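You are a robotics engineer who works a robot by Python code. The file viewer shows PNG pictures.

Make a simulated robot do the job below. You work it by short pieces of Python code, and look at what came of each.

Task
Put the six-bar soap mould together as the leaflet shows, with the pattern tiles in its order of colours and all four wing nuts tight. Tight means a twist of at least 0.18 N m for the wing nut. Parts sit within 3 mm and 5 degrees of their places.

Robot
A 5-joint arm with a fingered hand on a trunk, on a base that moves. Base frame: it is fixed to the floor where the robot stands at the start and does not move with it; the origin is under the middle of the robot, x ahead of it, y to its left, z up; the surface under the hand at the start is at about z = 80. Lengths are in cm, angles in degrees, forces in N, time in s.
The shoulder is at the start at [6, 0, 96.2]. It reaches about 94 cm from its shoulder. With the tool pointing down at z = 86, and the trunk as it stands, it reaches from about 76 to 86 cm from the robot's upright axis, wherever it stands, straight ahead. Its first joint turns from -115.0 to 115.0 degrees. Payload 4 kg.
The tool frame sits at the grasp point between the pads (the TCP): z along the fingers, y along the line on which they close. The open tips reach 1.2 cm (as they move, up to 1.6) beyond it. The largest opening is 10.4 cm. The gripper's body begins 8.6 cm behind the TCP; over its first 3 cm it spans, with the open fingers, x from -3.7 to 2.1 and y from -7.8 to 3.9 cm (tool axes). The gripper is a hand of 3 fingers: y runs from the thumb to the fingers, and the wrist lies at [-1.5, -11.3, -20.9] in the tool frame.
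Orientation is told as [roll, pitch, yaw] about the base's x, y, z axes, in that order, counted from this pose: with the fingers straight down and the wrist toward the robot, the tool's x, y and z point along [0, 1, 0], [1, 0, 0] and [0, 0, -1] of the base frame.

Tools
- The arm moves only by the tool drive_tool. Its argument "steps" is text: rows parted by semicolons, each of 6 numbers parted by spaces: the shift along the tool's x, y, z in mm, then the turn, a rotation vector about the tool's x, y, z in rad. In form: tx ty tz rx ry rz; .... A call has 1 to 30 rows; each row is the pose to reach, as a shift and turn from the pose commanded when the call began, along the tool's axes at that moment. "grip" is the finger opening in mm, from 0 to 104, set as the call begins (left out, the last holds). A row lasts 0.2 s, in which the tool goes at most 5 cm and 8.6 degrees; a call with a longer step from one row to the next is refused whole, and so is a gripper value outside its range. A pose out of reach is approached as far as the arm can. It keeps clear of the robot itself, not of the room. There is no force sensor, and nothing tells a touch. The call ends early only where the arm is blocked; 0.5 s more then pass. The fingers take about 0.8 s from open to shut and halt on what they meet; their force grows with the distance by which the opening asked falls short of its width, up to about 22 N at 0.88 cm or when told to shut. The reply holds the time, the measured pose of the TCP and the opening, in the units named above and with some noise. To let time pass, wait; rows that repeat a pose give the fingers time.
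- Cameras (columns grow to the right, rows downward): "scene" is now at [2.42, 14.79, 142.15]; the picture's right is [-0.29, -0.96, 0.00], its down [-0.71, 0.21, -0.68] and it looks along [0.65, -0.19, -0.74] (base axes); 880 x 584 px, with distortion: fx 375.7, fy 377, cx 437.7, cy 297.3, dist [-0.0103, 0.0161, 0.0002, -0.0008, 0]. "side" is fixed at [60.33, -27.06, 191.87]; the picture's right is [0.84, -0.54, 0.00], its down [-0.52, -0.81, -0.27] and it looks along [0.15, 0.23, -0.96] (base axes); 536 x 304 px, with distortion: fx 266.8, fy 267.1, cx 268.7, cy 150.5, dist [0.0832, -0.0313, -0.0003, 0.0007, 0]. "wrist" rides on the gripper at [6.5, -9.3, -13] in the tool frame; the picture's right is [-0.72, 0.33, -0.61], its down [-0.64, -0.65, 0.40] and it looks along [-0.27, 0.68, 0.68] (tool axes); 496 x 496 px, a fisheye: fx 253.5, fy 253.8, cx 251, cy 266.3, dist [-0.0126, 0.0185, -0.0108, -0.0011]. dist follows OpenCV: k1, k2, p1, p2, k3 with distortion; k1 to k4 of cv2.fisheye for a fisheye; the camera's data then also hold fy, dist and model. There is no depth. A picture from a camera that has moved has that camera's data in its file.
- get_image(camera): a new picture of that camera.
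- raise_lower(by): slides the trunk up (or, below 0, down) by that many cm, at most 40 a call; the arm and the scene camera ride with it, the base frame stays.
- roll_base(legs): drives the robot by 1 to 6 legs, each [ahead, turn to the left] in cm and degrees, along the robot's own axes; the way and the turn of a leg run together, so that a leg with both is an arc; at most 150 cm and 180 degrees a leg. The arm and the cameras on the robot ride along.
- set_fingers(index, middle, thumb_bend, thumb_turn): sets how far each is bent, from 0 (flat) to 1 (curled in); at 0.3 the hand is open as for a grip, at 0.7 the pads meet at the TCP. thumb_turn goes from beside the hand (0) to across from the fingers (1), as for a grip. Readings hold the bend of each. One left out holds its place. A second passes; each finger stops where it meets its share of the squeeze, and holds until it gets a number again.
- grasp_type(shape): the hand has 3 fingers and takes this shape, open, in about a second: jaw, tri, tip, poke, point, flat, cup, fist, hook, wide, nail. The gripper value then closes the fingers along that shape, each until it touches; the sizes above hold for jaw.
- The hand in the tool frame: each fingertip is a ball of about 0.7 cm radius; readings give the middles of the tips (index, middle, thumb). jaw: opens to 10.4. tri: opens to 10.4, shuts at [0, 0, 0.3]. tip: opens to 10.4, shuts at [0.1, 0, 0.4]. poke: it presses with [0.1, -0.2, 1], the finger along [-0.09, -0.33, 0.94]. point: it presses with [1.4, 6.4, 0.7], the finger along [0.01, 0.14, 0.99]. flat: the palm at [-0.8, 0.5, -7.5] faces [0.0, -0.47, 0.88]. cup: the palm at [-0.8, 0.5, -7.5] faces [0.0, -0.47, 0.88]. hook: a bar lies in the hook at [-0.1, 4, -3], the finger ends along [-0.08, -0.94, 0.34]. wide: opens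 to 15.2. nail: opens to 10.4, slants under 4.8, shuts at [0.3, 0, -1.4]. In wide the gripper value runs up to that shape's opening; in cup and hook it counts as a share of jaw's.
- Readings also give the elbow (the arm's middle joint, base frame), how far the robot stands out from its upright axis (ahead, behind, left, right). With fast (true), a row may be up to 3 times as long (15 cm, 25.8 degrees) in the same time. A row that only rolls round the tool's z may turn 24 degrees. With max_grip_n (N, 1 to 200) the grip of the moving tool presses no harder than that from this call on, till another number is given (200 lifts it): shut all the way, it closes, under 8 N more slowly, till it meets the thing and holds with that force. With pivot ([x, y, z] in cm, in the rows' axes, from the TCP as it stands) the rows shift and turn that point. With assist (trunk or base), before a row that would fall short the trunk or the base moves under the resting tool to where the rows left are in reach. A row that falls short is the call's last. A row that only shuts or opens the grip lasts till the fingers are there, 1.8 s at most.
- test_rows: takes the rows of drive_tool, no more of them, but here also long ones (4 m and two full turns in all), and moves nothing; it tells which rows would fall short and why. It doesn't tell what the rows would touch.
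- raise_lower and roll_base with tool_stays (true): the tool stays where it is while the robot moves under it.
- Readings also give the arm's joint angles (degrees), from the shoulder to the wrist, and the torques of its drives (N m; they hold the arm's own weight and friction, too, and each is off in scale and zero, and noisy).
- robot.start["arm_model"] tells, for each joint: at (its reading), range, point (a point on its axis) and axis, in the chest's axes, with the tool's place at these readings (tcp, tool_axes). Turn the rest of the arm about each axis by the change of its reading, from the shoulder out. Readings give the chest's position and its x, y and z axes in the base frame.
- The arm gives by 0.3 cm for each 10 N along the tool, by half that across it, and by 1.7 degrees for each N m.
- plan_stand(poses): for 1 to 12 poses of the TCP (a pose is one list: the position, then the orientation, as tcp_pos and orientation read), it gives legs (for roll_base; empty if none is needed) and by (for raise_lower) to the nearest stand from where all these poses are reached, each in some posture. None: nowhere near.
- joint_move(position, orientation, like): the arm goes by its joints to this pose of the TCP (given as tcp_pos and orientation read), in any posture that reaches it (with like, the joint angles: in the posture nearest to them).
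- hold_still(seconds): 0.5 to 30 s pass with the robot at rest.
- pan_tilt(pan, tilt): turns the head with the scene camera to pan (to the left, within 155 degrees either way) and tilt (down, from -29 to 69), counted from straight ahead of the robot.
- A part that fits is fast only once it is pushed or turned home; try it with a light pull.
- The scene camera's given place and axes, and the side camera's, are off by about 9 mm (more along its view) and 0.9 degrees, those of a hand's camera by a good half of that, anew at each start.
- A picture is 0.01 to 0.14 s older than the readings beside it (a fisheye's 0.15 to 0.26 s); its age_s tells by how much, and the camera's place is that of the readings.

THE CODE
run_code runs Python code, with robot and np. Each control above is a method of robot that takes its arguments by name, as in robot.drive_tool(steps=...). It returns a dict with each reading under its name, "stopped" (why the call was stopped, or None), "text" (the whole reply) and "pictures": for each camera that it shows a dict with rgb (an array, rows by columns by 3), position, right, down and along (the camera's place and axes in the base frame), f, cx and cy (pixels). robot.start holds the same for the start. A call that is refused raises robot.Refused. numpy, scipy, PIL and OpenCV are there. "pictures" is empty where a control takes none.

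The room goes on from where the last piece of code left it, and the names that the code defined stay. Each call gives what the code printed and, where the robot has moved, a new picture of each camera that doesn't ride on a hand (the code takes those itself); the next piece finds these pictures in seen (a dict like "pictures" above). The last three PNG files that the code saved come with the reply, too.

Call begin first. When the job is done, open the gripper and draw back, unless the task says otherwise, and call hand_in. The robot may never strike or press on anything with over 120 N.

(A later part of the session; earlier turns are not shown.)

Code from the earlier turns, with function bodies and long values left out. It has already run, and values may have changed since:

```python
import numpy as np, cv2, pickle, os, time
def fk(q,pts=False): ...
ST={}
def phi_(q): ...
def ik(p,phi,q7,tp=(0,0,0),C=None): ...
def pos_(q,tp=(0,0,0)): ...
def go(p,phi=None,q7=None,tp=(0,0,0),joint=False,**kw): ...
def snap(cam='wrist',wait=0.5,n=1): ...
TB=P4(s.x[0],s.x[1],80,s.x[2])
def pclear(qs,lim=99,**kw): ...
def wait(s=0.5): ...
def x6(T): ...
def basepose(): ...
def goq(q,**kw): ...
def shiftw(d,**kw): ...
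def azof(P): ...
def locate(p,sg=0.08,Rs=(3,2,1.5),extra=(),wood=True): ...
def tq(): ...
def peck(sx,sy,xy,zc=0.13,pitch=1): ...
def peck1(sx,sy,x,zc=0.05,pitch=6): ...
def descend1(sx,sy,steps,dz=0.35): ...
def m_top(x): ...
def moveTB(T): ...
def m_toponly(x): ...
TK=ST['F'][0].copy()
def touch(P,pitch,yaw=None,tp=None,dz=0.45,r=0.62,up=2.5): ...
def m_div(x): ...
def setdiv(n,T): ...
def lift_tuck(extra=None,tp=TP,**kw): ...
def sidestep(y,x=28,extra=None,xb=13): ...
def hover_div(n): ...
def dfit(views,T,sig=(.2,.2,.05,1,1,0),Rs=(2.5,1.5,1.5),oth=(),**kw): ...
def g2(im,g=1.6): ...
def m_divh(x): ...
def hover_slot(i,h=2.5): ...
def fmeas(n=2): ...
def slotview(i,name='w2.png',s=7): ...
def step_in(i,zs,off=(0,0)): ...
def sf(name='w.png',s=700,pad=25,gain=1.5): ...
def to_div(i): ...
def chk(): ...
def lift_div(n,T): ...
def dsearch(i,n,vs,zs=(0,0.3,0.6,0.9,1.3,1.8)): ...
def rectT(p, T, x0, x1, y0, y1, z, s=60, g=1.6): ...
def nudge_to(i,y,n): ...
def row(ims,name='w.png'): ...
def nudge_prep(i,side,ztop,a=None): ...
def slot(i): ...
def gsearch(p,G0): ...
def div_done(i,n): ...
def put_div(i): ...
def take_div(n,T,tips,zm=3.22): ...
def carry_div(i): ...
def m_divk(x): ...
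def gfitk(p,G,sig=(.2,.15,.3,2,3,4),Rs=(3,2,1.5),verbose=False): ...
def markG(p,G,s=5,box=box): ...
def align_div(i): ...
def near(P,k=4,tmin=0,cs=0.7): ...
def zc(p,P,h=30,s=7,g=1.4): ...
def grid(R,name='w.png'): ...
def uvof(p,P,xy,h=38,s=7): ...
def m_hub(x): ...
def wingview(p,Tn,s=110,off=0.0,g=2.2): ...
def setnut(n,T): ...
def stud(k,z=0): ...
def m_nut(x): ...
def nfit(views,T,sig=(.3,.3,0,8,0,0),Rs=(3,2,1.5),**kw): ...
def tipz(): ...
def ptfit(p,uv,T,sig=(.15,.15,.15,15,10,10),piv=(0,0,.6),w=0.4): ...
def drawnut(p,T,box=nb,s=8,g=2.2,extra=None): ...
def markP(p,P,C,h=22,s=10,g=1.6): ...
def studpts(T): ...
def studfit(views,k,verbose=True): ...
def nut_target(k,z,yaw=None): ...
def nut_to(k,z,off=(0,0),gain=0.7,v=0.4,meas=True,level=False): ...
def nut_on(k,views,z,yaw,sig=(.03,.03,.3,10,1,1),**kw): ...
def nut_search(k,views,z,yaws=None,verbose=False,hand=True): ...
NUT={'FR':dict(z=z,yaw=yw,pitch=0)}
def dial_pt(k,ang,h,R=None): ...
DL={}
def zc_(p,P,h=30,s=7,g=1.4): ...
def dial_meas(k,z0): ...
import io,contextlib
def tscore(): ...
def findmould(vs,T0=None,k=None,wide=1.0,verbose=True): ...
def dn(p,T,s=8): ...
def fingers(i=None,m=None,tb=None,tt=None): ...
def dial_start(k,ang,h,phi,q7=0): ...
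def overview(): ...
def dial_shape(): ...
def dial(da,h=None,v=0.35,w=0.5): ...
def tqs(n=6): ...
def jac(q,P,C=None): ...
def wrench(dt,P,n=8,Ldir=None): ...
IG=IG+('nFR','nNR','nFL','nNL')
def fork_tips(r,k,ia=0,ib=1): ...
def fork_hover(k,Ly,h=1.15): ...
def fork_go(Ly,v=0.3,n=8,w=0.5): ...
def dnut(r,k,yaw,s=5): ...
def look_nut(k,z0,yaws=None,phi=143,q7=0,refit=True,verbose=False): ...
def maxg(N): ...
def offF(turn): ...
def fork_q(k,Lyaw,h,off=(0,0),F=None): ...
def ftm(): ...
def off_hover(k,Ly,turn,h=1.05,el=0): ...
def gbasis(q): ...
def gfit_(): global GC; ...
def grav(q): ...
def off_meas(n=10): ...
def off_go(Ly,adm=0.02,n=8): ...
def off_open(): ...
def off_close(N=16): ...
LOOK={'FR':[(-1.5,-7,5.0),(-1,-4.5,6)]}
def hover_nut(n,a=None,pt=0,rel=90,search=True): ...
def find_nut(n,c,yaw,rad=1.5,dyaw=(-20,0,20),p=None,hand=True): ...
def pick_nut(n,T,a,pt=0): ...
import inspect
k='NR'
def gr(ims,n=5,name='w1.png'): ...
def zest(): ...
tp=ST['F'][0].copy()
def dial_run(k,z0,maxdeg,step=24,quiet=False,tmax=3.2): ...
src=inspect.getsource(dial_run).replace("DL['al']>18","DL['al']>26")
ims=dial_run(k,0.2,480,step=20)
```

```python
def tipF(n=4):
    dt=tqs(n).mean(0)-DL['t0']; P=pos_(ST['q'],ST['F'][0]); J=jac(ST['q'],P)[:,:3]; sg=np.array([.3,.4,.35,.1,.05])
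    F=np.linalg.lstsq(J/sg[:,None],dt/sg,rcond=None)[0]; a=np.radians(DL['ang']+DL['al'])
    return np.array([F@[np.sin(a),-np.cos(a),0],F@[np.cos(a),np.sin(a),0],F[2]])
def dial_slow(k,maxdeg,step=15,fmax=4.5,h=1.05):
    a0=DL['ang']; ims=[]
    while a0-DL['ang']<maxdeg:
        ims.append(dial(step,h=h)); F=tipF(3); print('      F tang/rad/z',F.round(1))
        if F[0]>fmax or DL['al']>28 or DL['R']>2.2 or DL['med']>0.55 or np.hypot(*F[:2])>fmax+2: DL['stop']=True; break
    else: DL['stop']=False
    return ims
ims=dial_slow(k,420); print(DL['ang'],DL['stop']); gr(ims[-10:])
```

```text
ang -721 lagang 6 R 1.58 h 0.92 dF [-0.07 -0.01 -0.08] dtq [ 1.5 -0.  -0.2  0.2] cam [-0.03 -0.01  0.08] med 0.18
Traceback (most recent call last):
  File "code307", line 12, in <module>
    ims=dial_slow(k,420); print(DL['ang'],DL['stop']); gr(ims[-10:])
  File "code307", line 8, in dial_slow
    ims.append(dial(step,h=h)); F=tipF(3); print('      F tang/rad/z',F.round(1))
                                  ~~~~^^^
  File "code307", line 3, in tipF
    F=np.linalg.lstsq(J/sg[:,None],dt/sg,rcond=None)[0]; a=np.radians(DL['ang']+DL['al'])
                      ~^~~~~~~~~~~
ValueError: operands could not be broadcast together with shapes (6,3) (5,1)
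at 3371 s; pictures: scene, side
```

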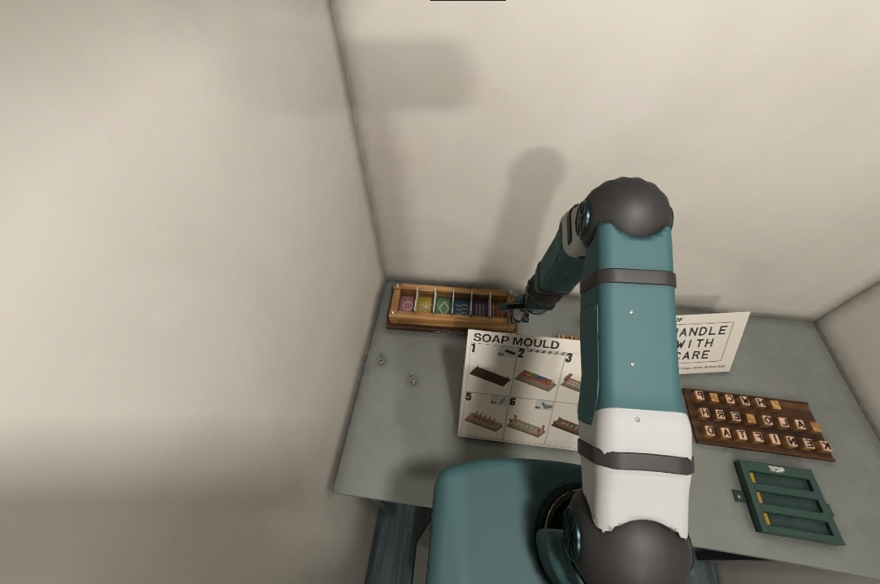

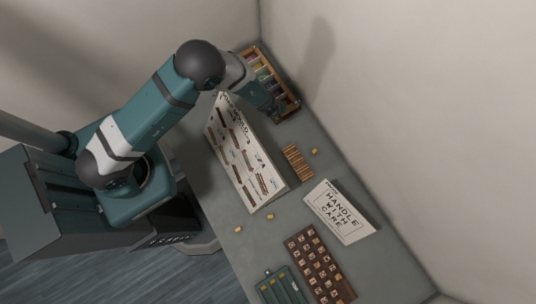

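```python
def tipF(n=4):
    dt=tqs(n).mean(0)-DL['t0']; P=pos_(ST['q'],ST['F'][0]); J=jac(ST['q'],P)[:3].T; sg=np.array([.3,.4,.35,.1,.05])
    F=np.linalg.lstsq(J/sg[:,None],dt/sg,rcond=None)[0]; a=np.radians(DL['ang']+DL['al'])
    return np.array([F@[np.sin(a),-np.cos(a),0],F@[np.cos(a),np.sin(a),0],F[2]])
print(tipF())
ims=dial_slow(k,420); print(DL['ang'],DL['stop']); gr(ims[-10:])
```

```text
[ 2.034 -1.78   2.426]
ang -736 lagang 3 R 1.57 h 1.02 dF [-0.1  -0.03 -0.13] dtq [ 1.  -0.6  0.8  0.3] cam [0.01 0.05 0.09] med 0.19
      F tang/rad/z [ 1.  -1.7  0.6]
ang -751 lagang 3 R 1.56 h 0.88 dF [-0.01 -0.15 -0.05] dtq [ 0.6 -0.   1.   0.3] cam [ 0.04 -0.03  0.05] med 0.19
      F tang/rad/z [ 2.6 -1.2  1.8]
ang -766 lagang 2 R 1.70 h 0.92 dF [-0.17 -0.02 -0.05] dtq [1.2 0.2 1.8 0.2] cam [-0.02  0.02  0.04] med 0.21
      F tang/rad/z [ 1.8 -1.2  1.6]
ang -781 lagang 4 R 1.57 h 1.02 dF [-0.09 -0.16 -0.07] dtq [0.2 0.2 1.3 0.4] cam [ 0.06 -0.04  0.07] med 0.19
      F tang/rad/z [ 2.4 -0.8  0.8]
ang -796 lagang 8 R 1.51 h 1.15 dF [-0.02 -0.02 -0.19] dtq [0.4 0.8 1.7 0.7] cam [-0.01 -0.05  0.1 ] med 0.20
      F tang/rad/z [ 3.5 -0.9  1.8]
ang -811 lagang 4 R 1.62 h 0.96 dF [-0.06 -0.05  0.01] dtq [0.2 1.4 2.5 0.9] cam [-0.03 -0.02  0.05] med 0.21
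      F tang/rad/z [ 4.  -0.5  1.2]
ang -826 lagang 8 R 1.59 h 1.06 dF [-0.1  -0.07 -0.04] dtq [-0.2  1.5  3.1  0.8] cam [ 0.04 -0.    0.1 ] med 0.22
      F tang/rad/z [ 4.2 -0.4  1. ]
ang -841 lagang 20 R 1.57 h 1.03 dF [-0.12  0.01 -0.01] dtq [-1.   1.4  2.9  0.9] cam [ 0.14 -0.04  0.02] med 0.22
      F tang/rad/z [ 4.1 -1.3  0.1]
ang -856 lagang 22 R 1.51 h 1.01 dF [-0.07  0.01  0.02] dtq [-2.   2.1  3.   1. ] cam [ 0.17 -0.04  0.11] med 0.33
      F tang/rad/z [ 5.3 -1.1  0. ]
-856 True
at 3395 s; pictures: scene, side, w1.png
```

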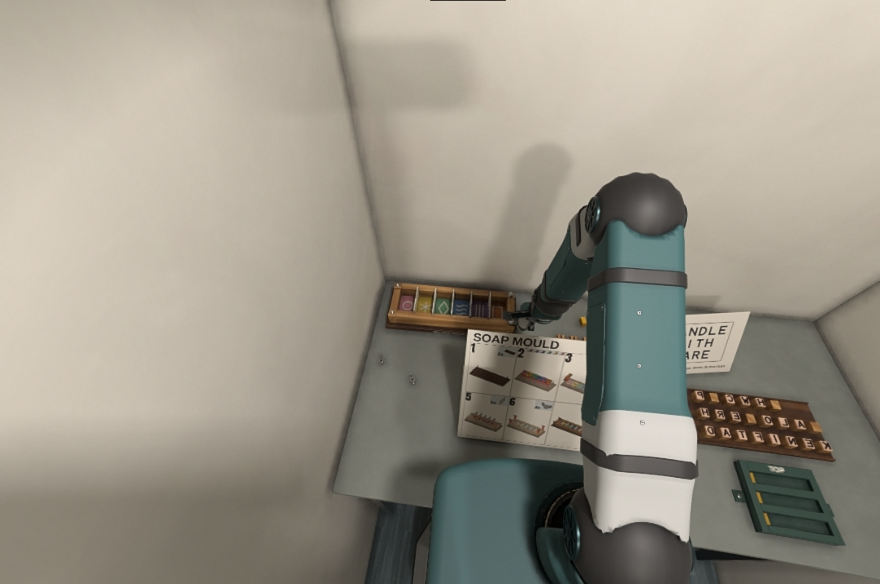

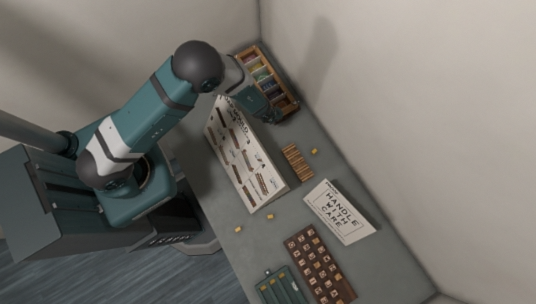

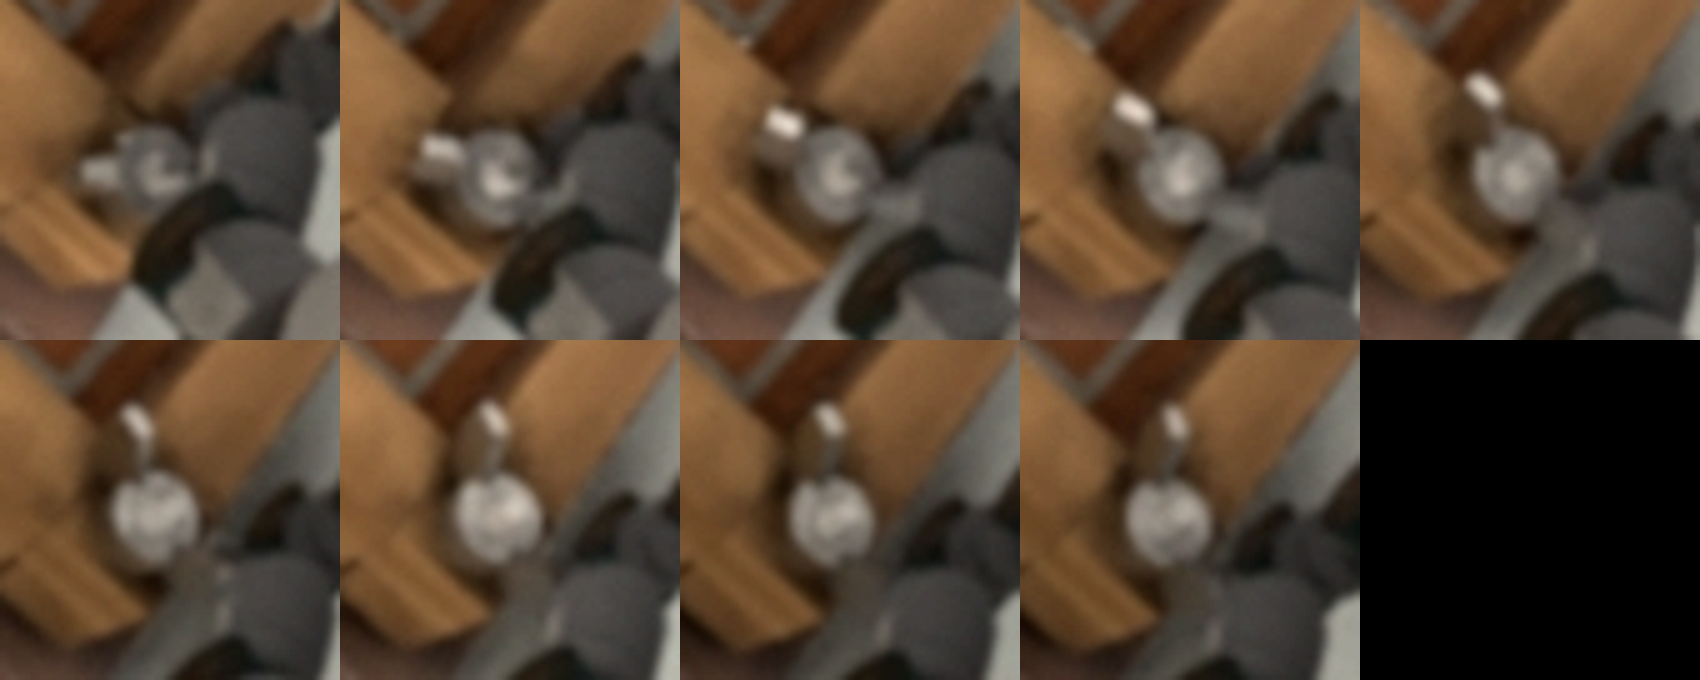

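```python
im=dial(-30)
shiftw([0,0,3.8],v=0.8,ign=IG)
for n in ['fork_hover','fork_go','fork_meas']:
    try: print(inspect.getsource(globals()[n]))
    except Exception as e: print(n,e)
go(stud(k)[:3,3]+[0,-2,7],163,0,tp,v=1.5)
LOOK['NR']=[(0,-6,7.0),(0,-3.5,8)]
z,y=look_nut(k,0.1,phi=150)
```

```text
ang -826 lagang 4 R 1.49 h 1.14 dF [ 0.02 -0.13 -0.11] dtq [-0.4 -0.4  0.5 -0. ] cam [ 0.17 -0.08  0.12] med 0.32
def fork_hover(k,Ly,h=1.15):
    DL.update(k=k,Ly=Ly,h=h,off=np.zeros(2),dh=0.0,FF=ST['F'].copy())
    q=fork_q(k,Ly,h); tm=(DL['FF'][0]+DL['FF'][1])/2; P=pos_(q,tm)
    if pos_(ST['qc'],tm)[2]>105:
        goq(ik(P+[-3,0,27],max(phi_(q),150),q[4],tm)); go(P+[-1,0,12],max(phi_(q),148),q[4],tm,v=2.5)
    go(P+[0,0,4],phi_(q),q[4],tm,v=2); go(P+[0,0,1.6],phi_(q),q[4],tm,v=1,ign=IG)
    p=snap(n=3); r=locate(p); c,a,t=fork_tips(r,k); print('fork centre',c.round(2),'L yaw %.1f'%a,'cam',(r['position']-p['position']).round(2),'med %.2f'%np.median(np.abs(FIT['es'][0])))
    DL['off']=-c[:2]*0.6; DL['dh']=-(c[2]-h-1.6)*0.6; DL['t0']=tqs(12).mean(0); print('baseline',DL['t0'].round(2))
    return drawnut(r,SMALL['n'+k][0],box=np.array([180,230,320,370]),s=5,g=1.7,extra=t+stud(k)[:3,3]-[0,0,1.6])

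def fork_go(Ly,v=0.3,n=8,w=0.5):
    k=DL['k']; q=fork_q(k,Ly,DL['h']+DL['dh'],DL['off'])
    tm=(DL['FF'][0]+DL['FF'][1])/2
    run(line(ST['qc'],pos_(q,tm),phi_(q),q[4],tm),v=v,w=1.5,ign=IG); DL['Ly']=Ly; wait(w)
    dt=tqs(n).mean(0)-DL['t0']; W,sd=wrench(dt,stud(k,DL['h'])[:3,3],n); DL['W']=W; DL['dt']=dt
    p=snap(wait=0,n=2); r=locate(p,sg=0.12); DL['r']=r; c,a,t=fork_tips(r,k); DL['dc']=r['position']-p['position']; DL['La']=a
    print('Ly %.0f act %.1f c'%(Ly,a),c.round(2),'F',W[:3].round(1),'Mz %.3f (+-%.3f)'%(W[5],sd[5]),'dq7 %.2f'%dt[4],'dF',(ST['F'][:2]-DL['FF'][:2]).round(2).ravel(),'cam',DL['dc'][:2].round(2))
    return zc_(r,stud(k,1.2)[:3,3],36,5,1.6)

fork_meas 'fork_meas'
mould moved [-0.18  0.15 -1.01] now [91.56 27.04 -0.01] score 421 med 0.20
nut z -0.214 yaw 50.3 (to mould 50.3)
at 3403 s; pictures: scene, side, w2.png
```

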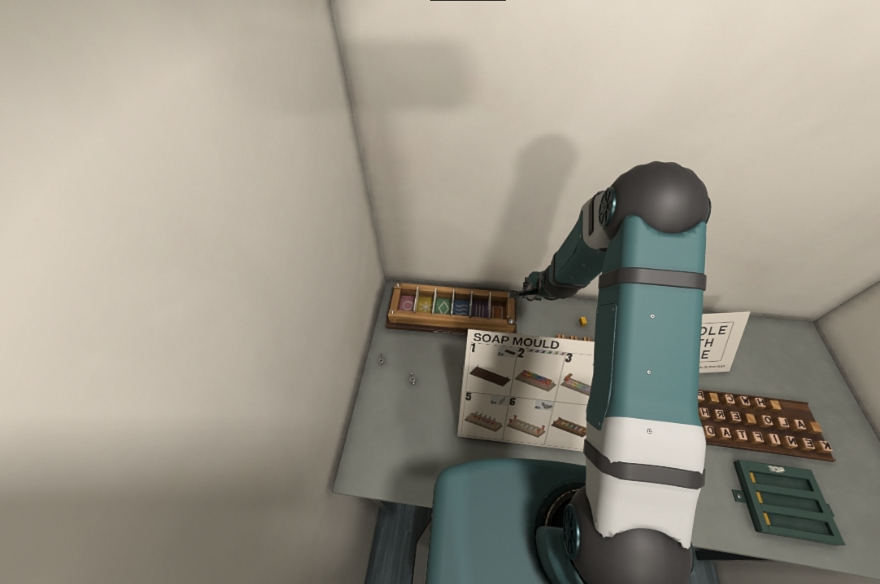

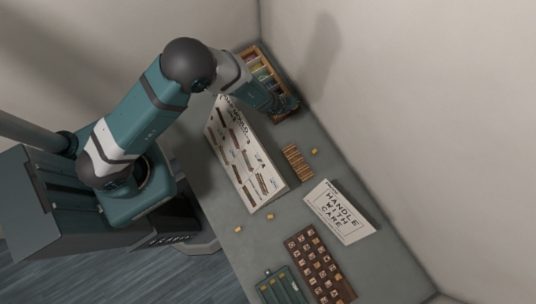

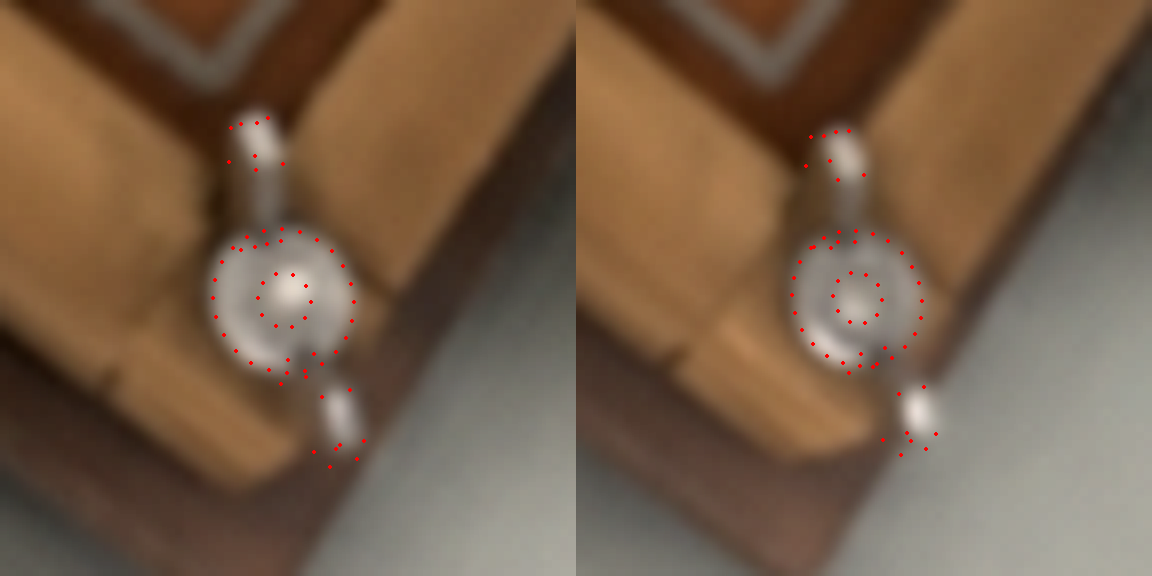

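```python
go(stud(k)[:3,3]+[1,-2,10],158,0,TK,v=1.5)
fingers(None,0.43); wait(1.0); print(ST['F'].ravel(),ST['r']['bend']); wait(1); print(ST['F'].ravel())
F=ST['F']; d=F[0]-F[1]; print(np.linalg.norm(d),np.degrees(np.arctan2(d[0],d[1])))
DL.update(ij=(0,1),FF=F.copy())
for el in (0,5,10):
    DL['el']=el
    for Ly in (87,77,60,45,30,20):
        try:
            q=fork_q(k,Ly,1.15); R=(ST['C0']@fk(q))[:3,:3]; print(el,Ly,q.round(0),'phi %.0f'%phi_(q),R[:,2].round(2),{a:b for a,b in pclear([q],2.5).items() if a not in('studs','nNR')})
        except AssertionError as e: print(el,Ly,'no')
```

```text
[ 1.44  6.2  -0.07 -1.12  2.71 -0.77  1.75  3.1  -2.72] [0.29, 0.61, 1.0, 0.63]
[ 1.44  6.2  -0.07 -1.05  3.84  0.18  1.75  3.1  -2.72]
3.4397965056090167 46.535395525336014
0 87 no
0 77 no
0 60 [ -2.  61. 119. -41. -13.] phi 139 [ 0.08 -0.13 -0.99] {'leaf': -4.49, 'endA': 0.6, 'longB': 0.4}
0 45 [ -3.  57. 115. -20.   5.] phi 151 [-0.15  0.05 -0.99] {'leaf': -0.47, 'endA': 0.44, 'longB': 0.41}
0 30 [ -3.  56. 112. -12.  22.] phi 157 [-0.21  0.21 -0.95] {'leaf': 1.13, 'endA': 0.38, 'longB': 0.47}
0 20 [ -3.  56. 112.  -9.  33.] phi 158 [-0.19  0.32 -0.93] {'leaf': 1.55, 'endA': 0.38, 'longB': 0.52}
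5 87 no
5 77 no
5 60 [ -2.  57. 116. -24. -13.] phi 149 [-0.08 -0.14 -0.99] {'leaf': -2.45, 'endA': 0.48, 'longB': 0.25}
5 45 [ -3.  56. 110.  -8.   5.] phi 158 [-0.26  0.04 -0.96] {'leaf': 2.28, 'endA': 0.3, 'longB': 0.26}
5 30 [ -3.  56. 108.  -2.  22.] phi 162 [-0.3   0.21 -0.93] {'endA': 0.23, 'longB': 0.33}
5 20 [ -3.  56. 108.  -0.  33.] phi 164 [-0.28  0.31 -0.91] {'endA': 0.23, 'longB': 0.38}
10 87 no
10 77 no
10 60 [ -2.  56. 109.  -7. -11.] phi 159 [-0.26 -0.13 -0.96] {'leaf': 0.78, 'endA': 0.36, 'longB': 0.11}
10 45 [ -3.  56. 105.   4.   6.] phi 165 [-0.38  0.04 -0.92] {'endA': 0.15, 'longB': 0.11}
10 30 [ -3.  57. 104.   8.  22.] phi 168 [-0.39  0.21 -0.9 ] {'endA': 0.09, 'longB': 0.19}
10 20 [ -3.  57. 103.   9.  33.] phi 169 [-0.36  0.31 -0.88] {'endA': 0.09, 'longB': 0.24}
at 3407 s; pictures: scene, side
```

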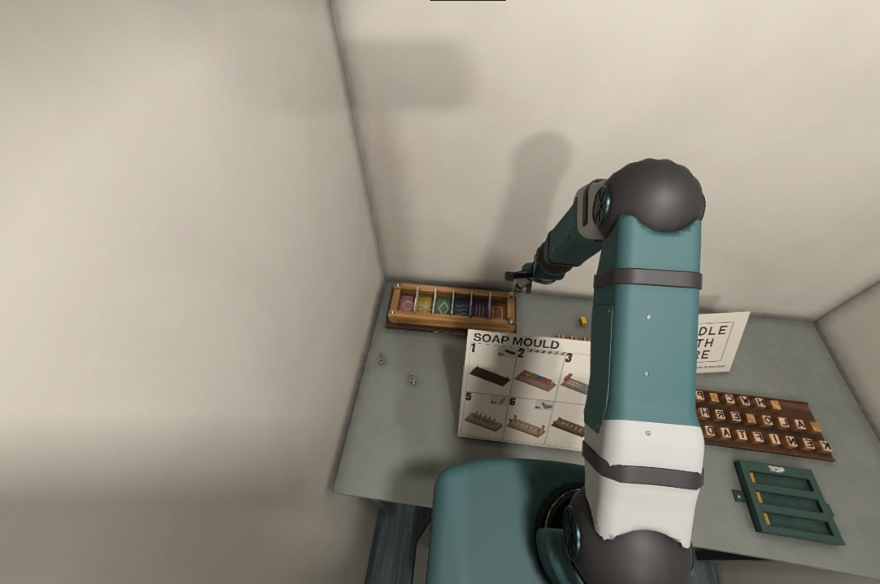

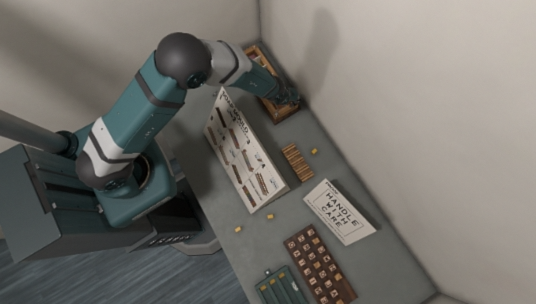

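```python
wait(1.5); print(ST['F'].ravel(),ST['r']['bend'])
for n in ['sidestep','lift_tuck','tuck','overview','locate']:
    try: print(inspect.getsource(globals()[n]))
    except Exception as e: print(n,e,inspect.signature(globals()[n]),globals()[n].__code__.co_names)
print(ST['C0'])
```

```text
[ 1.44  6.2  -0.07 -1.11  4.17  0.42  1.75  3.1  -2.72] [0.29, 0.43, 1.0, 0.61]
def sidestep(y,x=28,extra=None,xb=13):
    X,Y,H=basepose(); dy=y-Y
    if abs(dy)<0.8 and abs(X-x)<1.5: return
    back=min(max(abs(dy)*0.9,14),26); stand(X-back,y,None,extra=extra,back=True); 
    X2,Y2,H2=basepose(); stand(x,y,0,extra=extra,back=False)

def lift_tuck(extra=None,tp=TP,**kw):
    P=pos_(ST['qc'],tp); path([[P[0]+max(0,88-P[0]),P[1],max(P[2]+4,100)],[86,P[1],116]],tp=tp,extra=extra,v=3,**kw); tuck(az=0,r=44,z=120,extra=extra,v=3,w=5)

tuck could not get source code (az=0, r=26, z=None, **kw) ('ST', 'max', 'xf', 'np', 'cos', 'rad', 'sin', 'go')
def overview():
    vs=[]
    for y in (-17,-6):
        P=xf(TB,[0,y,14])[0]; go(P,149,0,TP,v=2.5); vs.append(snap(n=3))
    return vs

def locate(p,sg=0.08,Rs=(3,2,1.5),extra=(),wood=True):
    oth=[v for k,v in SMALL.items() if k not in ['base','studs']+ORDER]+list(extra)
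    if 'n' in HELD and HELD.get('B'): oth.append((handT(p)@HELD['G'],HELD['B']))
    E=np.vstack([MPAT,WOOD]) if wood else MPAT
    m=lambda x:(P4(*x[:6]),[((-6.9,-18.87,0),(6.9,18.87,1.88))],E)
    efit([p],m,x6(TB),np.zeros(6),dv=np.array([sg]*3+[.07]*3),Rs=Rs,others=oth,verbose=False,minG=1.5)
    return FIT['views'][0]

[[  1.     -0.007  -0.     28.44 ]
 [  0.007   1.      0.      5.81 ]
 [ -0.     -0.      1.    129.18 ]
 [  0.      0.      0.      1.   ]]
at 3409 s; pictures: scene, side
```

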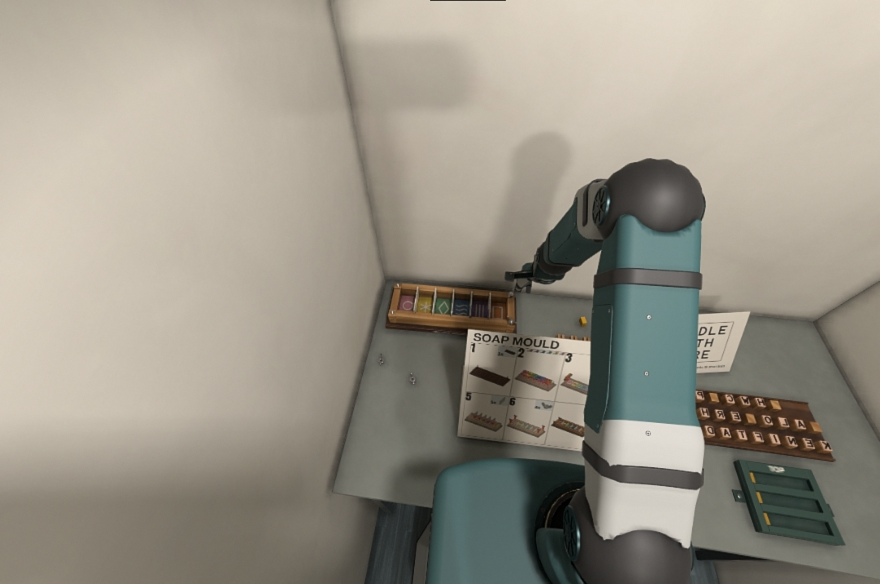

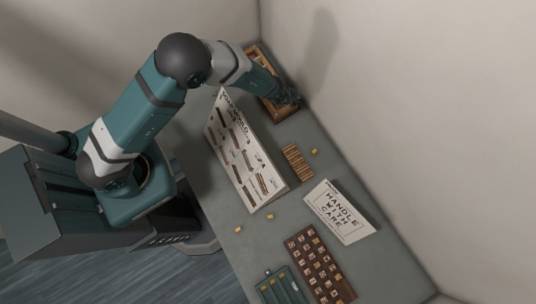

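```python
C0s=ST['C0'].copy(); Ffork=ST['F'].copy()
try:
  for ys in (-20,-26):
    ST['C0']=C0s.copy(); ST['C0'][1,3]=ys; ST['C0'][0,3]=28.2; print('stand',ys,'az',azof(stud(k)[:3,3]))
    DL.update(ij=(0,1),FF=Ffork)
    for el in (0,4):
        DL['el']=el
        for Ly in (87,77,60,45):
            try:
                q=fork_q(k,Ly,1.15); R=(ST['C0']@fk(q))[:3,:3]; print(el,Ly,q.round(0),'phi %.0f'%phi_(q),{a:b for a,b in pclear([q],2.5).items() if a not in('studs','nNR')})
            except Exception as e: print(el,Ly,'no')
    for turn,Lys in ((1.0,(50,40,25)),(0.9,(25,10,0))):
      DL.update(ij=(0,2),FF=offF(turn),el=0)
      for Ly in Lys:
            try:
                q=fork_q(k,Ly,1.05); print('off',turn,Ly,q.round(0),'phi %.0f'%phi_(q),{a:b for a,b in pclear([q],2.5).items() if a in('leaf',)})
            except Exception as e: print(turn,Ly,'no')
finally: ST['C0']=C0s
```

```text
stand -20 az 29.89666386390699
0 87 [-28.  61.  98.  -9.  -9.] phi 151 {'longB': 0.4, 'div1': 1.5, 'div0': -0.25}
0 77 [-28.  62.  94.   2.   2.] phi 158 {'longB': 0.4, 'div1': 1.63, 'div0': -0.54}
0 60 [-28.  62.  90.  11.  20.] phi 163 {'longB': 0.4, 'div1': 1.64, 'div0': -0.81}
0 45 [-28.  62.  89.  14.  36.] phi 165 {'longB': 0.4, 'div1': 1.41, 'div0': -0.63}
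4 87 [-28.  62.  92.   5.  -9.] phi 159 {'longB': 0.29, 'div1': 1.5, 'div0': -0.29}
4 77 [-28.  63.  88.  13.   2.] phi 164 {'longB': 0.29, 'div1': 1.63, 'div0': -0.54}
4 60 [-28.  63.  85.  19.  21.] phi 168 {'longB': 0.29, 'div1': 1.66, 'div0': -0.82}
4 45 [-28.  64.  84.  21.  36.] phi 169 {'longB': 0.33, 'div1': 1.47, 'div0': -0.63}
off 1.0 50 [-29.  66.  94. -21. -15.] phi 139 {}
off 1.0 40 [-28.  66.  93. -18.  -3.] phi 141 {}
off 1.0 25 [-27.  66.  93. -17.  15.] phi 142 {}
off 0.9 25 [-28.  66.  92. -16. -14.] phi 142 {}
off 0.9 10 [-27.  66.  94. -20.   4.] phi 140 {}
off 0.9 0 [-26.  67.  97. -27.  16.] phi 137 {'leaf': 0.75}
stand -26 az 34.56862034656738
0 87 [-33.  64.  88.   2.  -4.] phi 155 {'endB': 0.71, 'longB': 0.4, 'div0': 2.18}
0 77 [-33.  65.  84.  11.   7.] phi 160 {'endB': 0.54, 'longB': 0.4, 'div0': 2.29}
0 60 [-33.  66.  81.  17.  26.] phi 164 {'endB': 0.4, 'longB': 0.4, 'div0': 2.3}
0 45 [-33.  66.  80.  19.  41.] phi 165 {'left': 1.79, 'endB': 0.38, 'longB': 0.4, 'div0': 2.01}
4 87 [-33.  66.  81.  15.  -3.] phi 162 {'endB': 0.62, 'longB': 0.29, 'div0': 2.18}
4 77 [-33.  67.  78.  21.   7.] phi 165 {'endB': 0.45, 'longB': 0.29, 'div0': 2.29}
4 60 [-33.  67.  75.  25.  26.] phi 168 {'left': 2.2, 'endB': 0.28, 'longB': 0.29, 'div0': 2.33}
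4 45 [-33.  67.  75.  27.  41.] phi 169 {'left': 0.97, 'endB': 0.27, 'longB': 0.33, 'div0': 2.07}
off 1.0 50 [-33.  69.  86. -14.  -9.] phi 140 {}
off 1.0 40 [-32.  69.  85. -12.   3.] phi 142 {}
off 1.0 25 [-31.  69.  86. -13.  21.] phi 142 {}
off 0.9 25 [-32.  69.  84. -12.  -8.] phi 142 {}
off 0.9 10 [-31.  69.  88. -18.  10.] phi 139 {}
off 0.9 0 [-31.  70.  91. -27.  23.] phi 134 {}
at 3409 s; pictures: none, as the robot has not moved
```

```python
lift_tuck(); sidestep(-26); print(basepose(),ST['F'].ravel())
```

```text
base [  2.3 -26.5  51.3]
base [ 28.4 -26.    0. ]
[ 28.41  -26.03    0.029] [ 1.44  6.2  -0.07 -1.11  4.17  0.42  1.75  3.1  -2.72]
at 3428 s; pictures: scene, side
```

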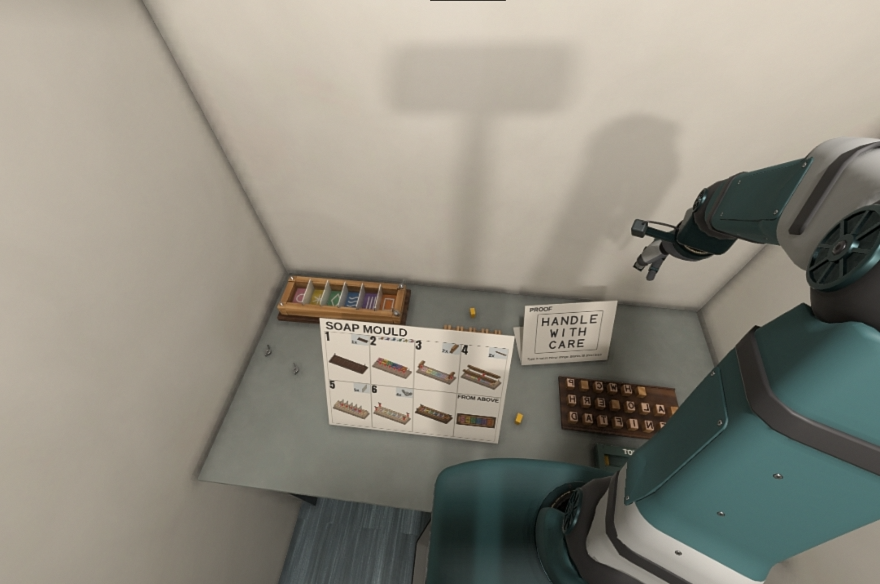

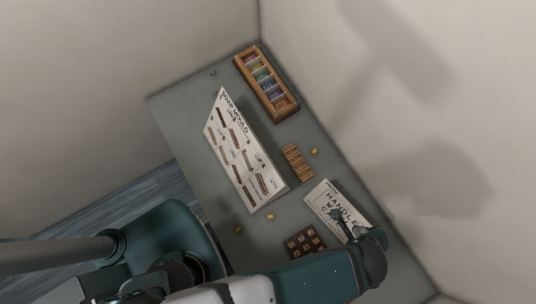

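```python
DL.update(ij=(0,1),FF=ST['F'].copy(),el=0)
for Ly in (87,77,60,45):
    q=fork_q(k,Ly,1.1); print(Ly,q.round(0),'phi %.0f'%phi_(q),{a:b for a,b in pclear([q],2.5).items() if a not in('studs','nNR')})
q=fork_q(k,87,1.1); tm=ftm(); P=pos_(q,tm)
goq(ik(P+[-3,0,28],160,q[4],tm)); go(P+[0,0,13],158,q[4],tm,v=2.5)
vs=[snap(n=3)]; go(P+[1,-3,7],156,q[4],tm,v=2); vs.append(snap(n=3))
Tm,med=findmould(vs,TB,k); print(x6(Tm).round(2),med); assert med<0.33; moveTB(Tm)
vs=[locate(p) for p in vs]; z,y,T=nut_search(k,vs,0.05,[40,50,60]); print(z,y); NUT[k]['yaw']=y; row([dn(p,T) for p in vs],'w2.png')
```

```text
87 [-33.  64.  88.   2.  -3.] phi 155 {'leaf': -0.75, 'endA': 0.9, 'longB': 0.4}
77 [-33.  65.  84.  10.   8.] phi 160 {'leaf': 1.26, 'endA': 0.72, 'longB': 0.4}
60 [-34.  66.  81.  17.  26.] phi 164 {'endA': 0.48, 'longB': 0.4}
45 [-34.  66.  80.  19.  42.] phi 165 {'endA': 0.39, 'longB': 0.41}
mould moved [ 0.07 -0.07  0.12] now [91.63 26.97  0.11] score 384 med 0.21
[91.63 26.97 80.    0.11  0.    0.  ] 0.21356752132972728
-0.17111271751768697 51.387528229761294
at 3437 s; pictures: scene, side, w2.png
```

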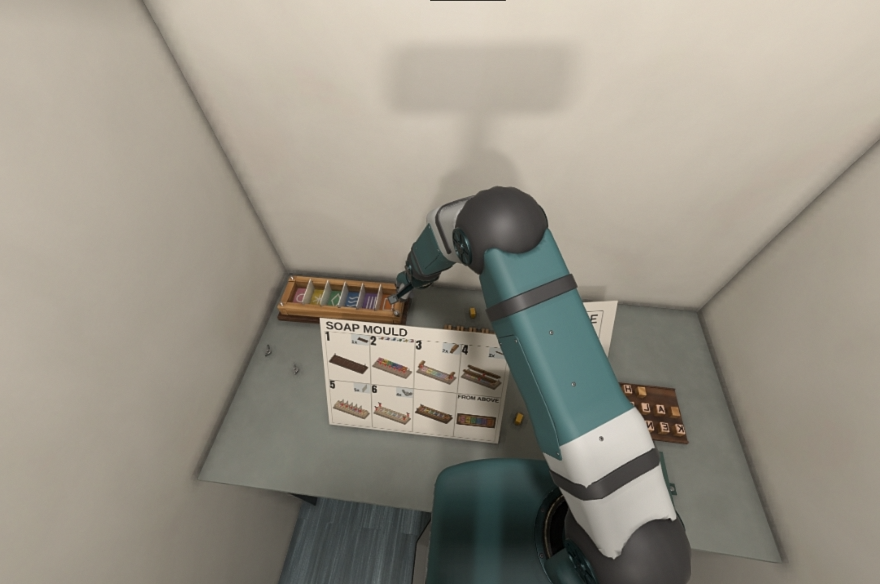

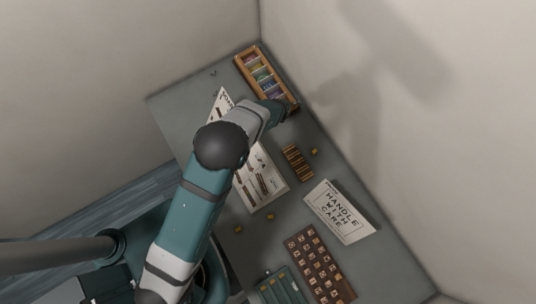

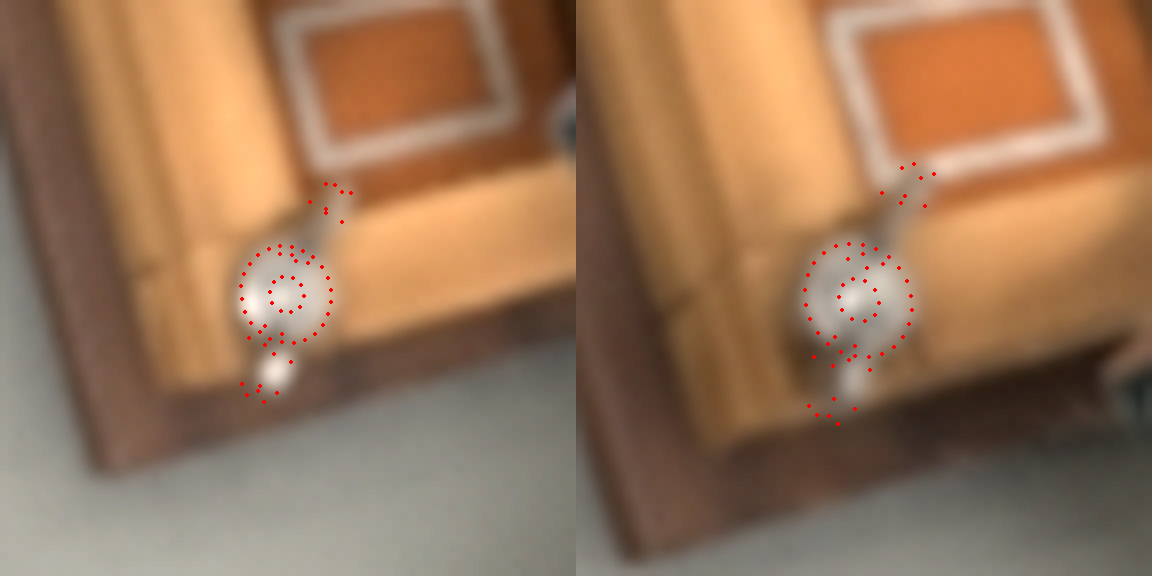

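```python
def elf(Ly): return float(np.interp(Ly,[60,77,87,94],[0,1.8,4.2,7]))
for Ly in (94,87,77,60):
    DL['el']=elf(Ly); q=fork_q(k,Ly,1.15); print(Ly,q.round(0),'phi %.0f'%phi_(q),{a:b for a,b in pclear([q],2.5).items() if a not in('studs','nNR')})
DL['el']=elf(92)
im=fork_hover(k,92,1.15); row([im],'w1.png'); print(pclear([ST['qc']],3))
```

```text
94 [-33.  66.  78.  19. -11.] phi 164 {'leaf': 1.54, 'endA': 0.95, 'longB': 0.24}
87 [-33.  66.  81.  15.  -3.] phi 162 {'leaf': 1.34, 'endA': 0.86, 'longB': 0.32}
77 [-33.  66.  82.  15.   7.] phi 162 {'leaf': 2.06, 'endA': 0.73, 'longB': 0.38}
60 [-33.  66.  81.  17.  26.] phi 164 {'endA': 0.53, 'longB': 0.44}
fork centre [-0.03 -0.09  2.88] L yaw 92.2 cam [-0.02  0.02  0.06] med 0.23
baseline [  0.08 -23.98  -6.12  -0.24   0.18]
{'leaf': 1.7, 'studs': 1.12, 'endA': 2.16, 'longB': 1.86, 'nNR': 0.62}
at 3443 s; pictures: scene, side, w1.png
```

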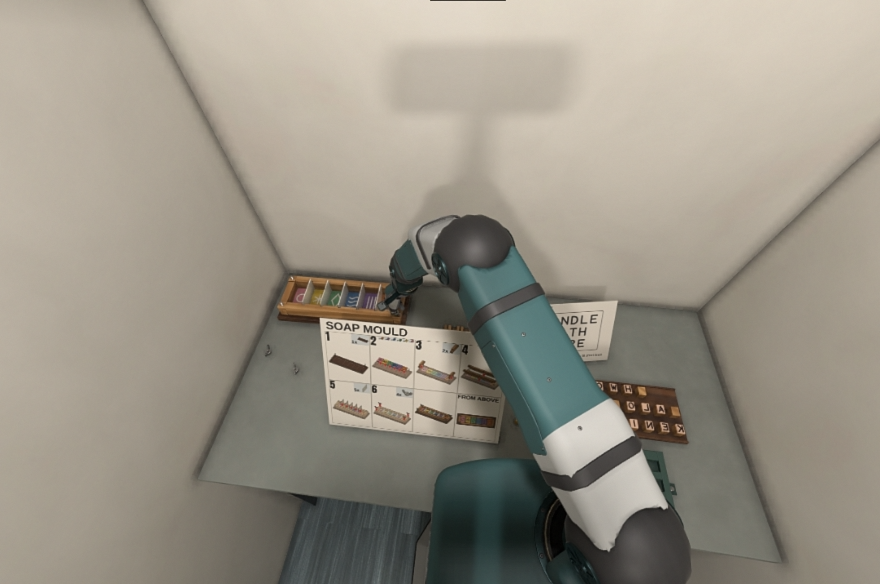

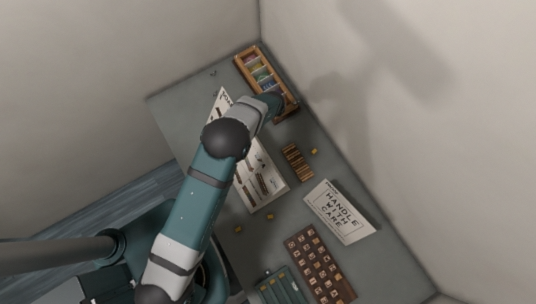

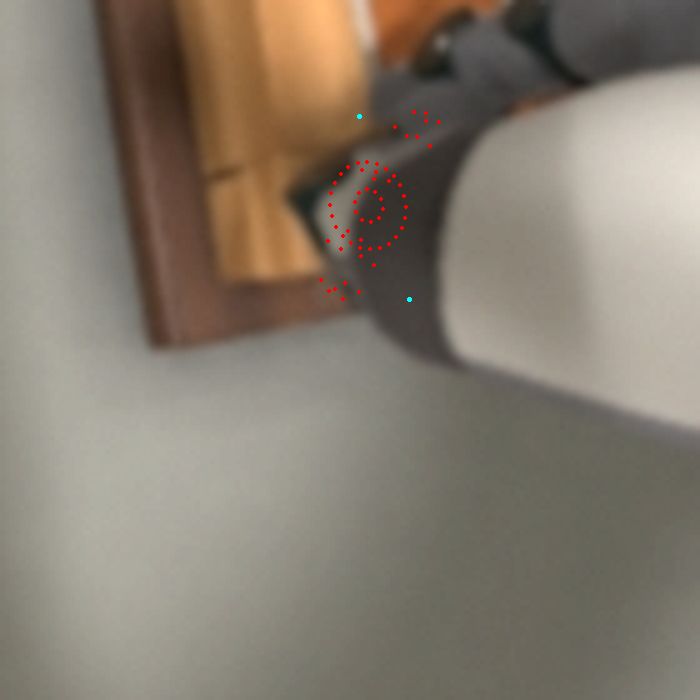

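```python
def fk_go(Ly,adm=0.015,n=8):
    DL['el']=elf(Ly); im=fork_go(Ly,n=n); W=DL['W']; DL['off']=DL['off']-np.clip(W[:2]*adm,-.1,.1); return im
ims=[fk_go(92)]; 
if abs(DL['W'][2])<3:
    DL['t0']=tqs(12).mean(0); print(DL['t0'].round(2))
    for Ly in (86,81,76,71):
        ims.append(fk_go(Ly))
        if np.abs(DL['W'][:3]).max()>6: break
row(ims,'w1.png')
```

```text
Ly 92 act 92.2 c [0.05 0.12 1.19] F [ 0.1  0.  -0. ] Mz -0.000 (+-0.032) dq7 0.00 dF [0. 0. 0. 0. 0. 0.] cam [0.02 0.02]
[  0.06 -24.22  -6.    -0.23   0.17]
Ly 86 act 86.5 c [-0.02  0.08  1.16] F [ 0.7 -0.3 -0.6] Mz -0.009 (+-0.034) dq7 0.02 dF [0. 0. 0. 0. 0. 0.] cam [ 0.   -0.08]
Ly 81 act 82.2 c [0.   0.09 1.12] F [ 1.9 -1.1  0.3] Mz -0.033 (+-0.035) dq7 0.06 dF [ 0.   -0.02  0.04  0.    0.    0.  ] cam [-0.01 -0.03]
Ly 76 act 79.1 c [-0.06  0.16  1.12] F [ 2.1 -2.  -1.1] Mz -0.033 (+-0.035) dq7 0.06 dF [ 0.12 -0.03  0.05 -0.01  0.04  0.  ] cam [ 0.02 -0.06]
Ly 71 act 75.5 c [-0.09  0.19  1.2 ] F [ 1.2 -1.4 -0.4] Mz -0.056 (+-0.035) dq7 0.07 dF [ 0.16 -0.03  0.07  0.11  0.13 -0.15] cam [-0.   -0.01]
at 3477 s; pictures: scene, side, w1.png
```

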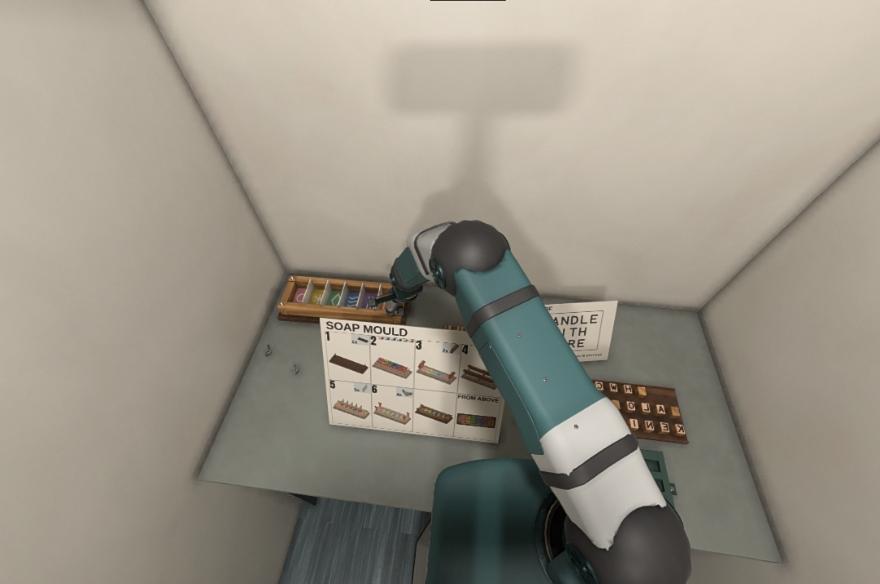

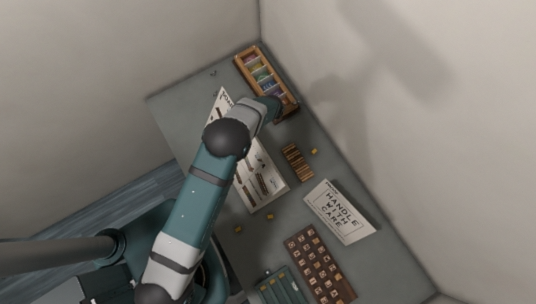

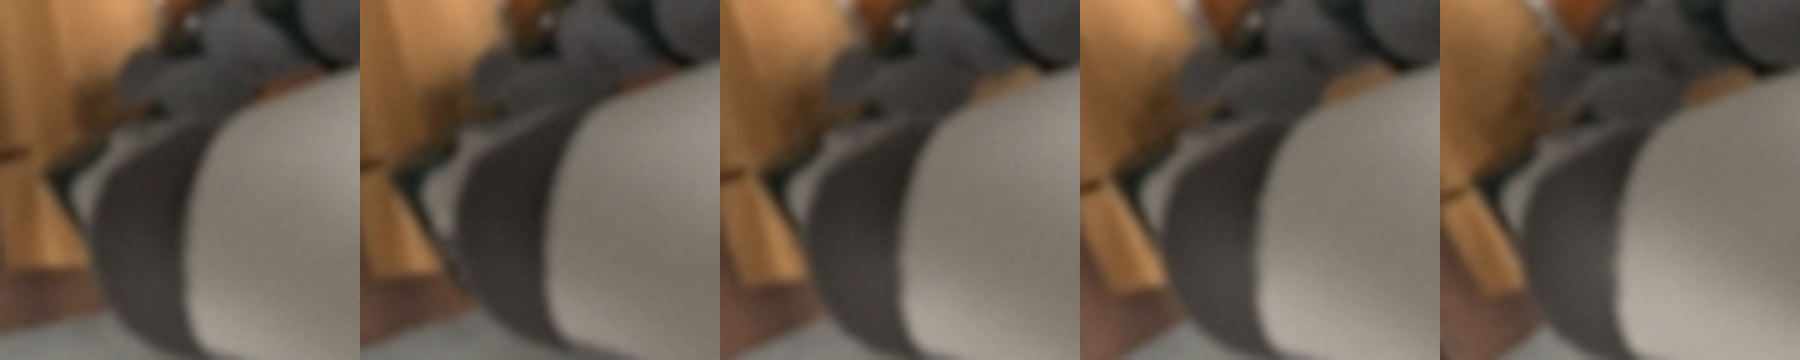

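```python
ims=[]
for Ly in (66,61,56,51,46,41,36):
    DL['el']=elf(Ly); q=fork_q(k,Ly,1.15); assert pclear([q],3).get('leaf',9)>0.8
    ims.append(fk_go(Ly))
    if np.abs(DL['W'][:3]).max()>6 or np.abs(ST['F'][:2]-DL['FF'][:2]).max()>0.9: break
row(ims[-5:],'w1.png')
```

```text
Ly 66 act 67.1 c [-0.12  0.14  1.19] F [ 1.6 -0.5 -0.2] Mz -0.031 (+-0.034) dq7 0.05 dF [ 0.04 -0.12  0.07 -0.01 -0.15 -0.02] cam [-0.03  0.01]
Ly 61 act 65.5 c [-0.08  0.17  1.04] F [ 1.5 -1.2 -1.5] Mz -0.000 (+-0.033) dq7 0.02 dF [ 0.13 -0.1   0.1  -0.1   0.    0.01] cam [-0.    0.03]
Ly 56 act 61.0 c [-0.06  0.19  1.15] F [ 1.8 -2.2 -1.4] Mz -0.045 (+-0.035) dq7 0.08 dF [ 0.14 -0.1   0.09  0.    0.02 -0.12] cam [-0.02 -0.02]
Ly 51 act 50.5 c [-0.04  0.29  1.17] F [ 0.2  1.8 -1.2] Mz -0.041 (+-0.033) dq7 0.03 dF [ 0.04 -0.09  0.09  0.07 -0.12  0.13] cam [-0.04 -0.01]
Ly 46 act 46.2 c [-0.12  0.21  1.16] F [ 0.3  0.9 -1.3] Mz -0.043 (+-0.033) dq7 0.04 dF [ 0.04 -0.11  0.08 -0.02 -0.13  0.16] cam [-0.04 -0.02]
Ly 41 act 47.7 c [0.   0.22 1.3 ] F [ 0.5 -0.2 -0.9] Mz -0.036 (+-0.033) dq7 0.04 dF [ 0.22 -0.15  0.04 -0.06  0.14  0.01] cam [-0.11  0.02]
Ly 36 act 40.7 c [0.11 0.19 1.24] F [ 0.3  0.5 -1.1] Mz -0.084 (+-0.034) dq7 0.08 dF [ 0.2  -0.01  0.   -0.03  0.07 -0.12] cam [ 0.08 -0.04]
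at 3531 s; pictures: scene, side, w1.png
```

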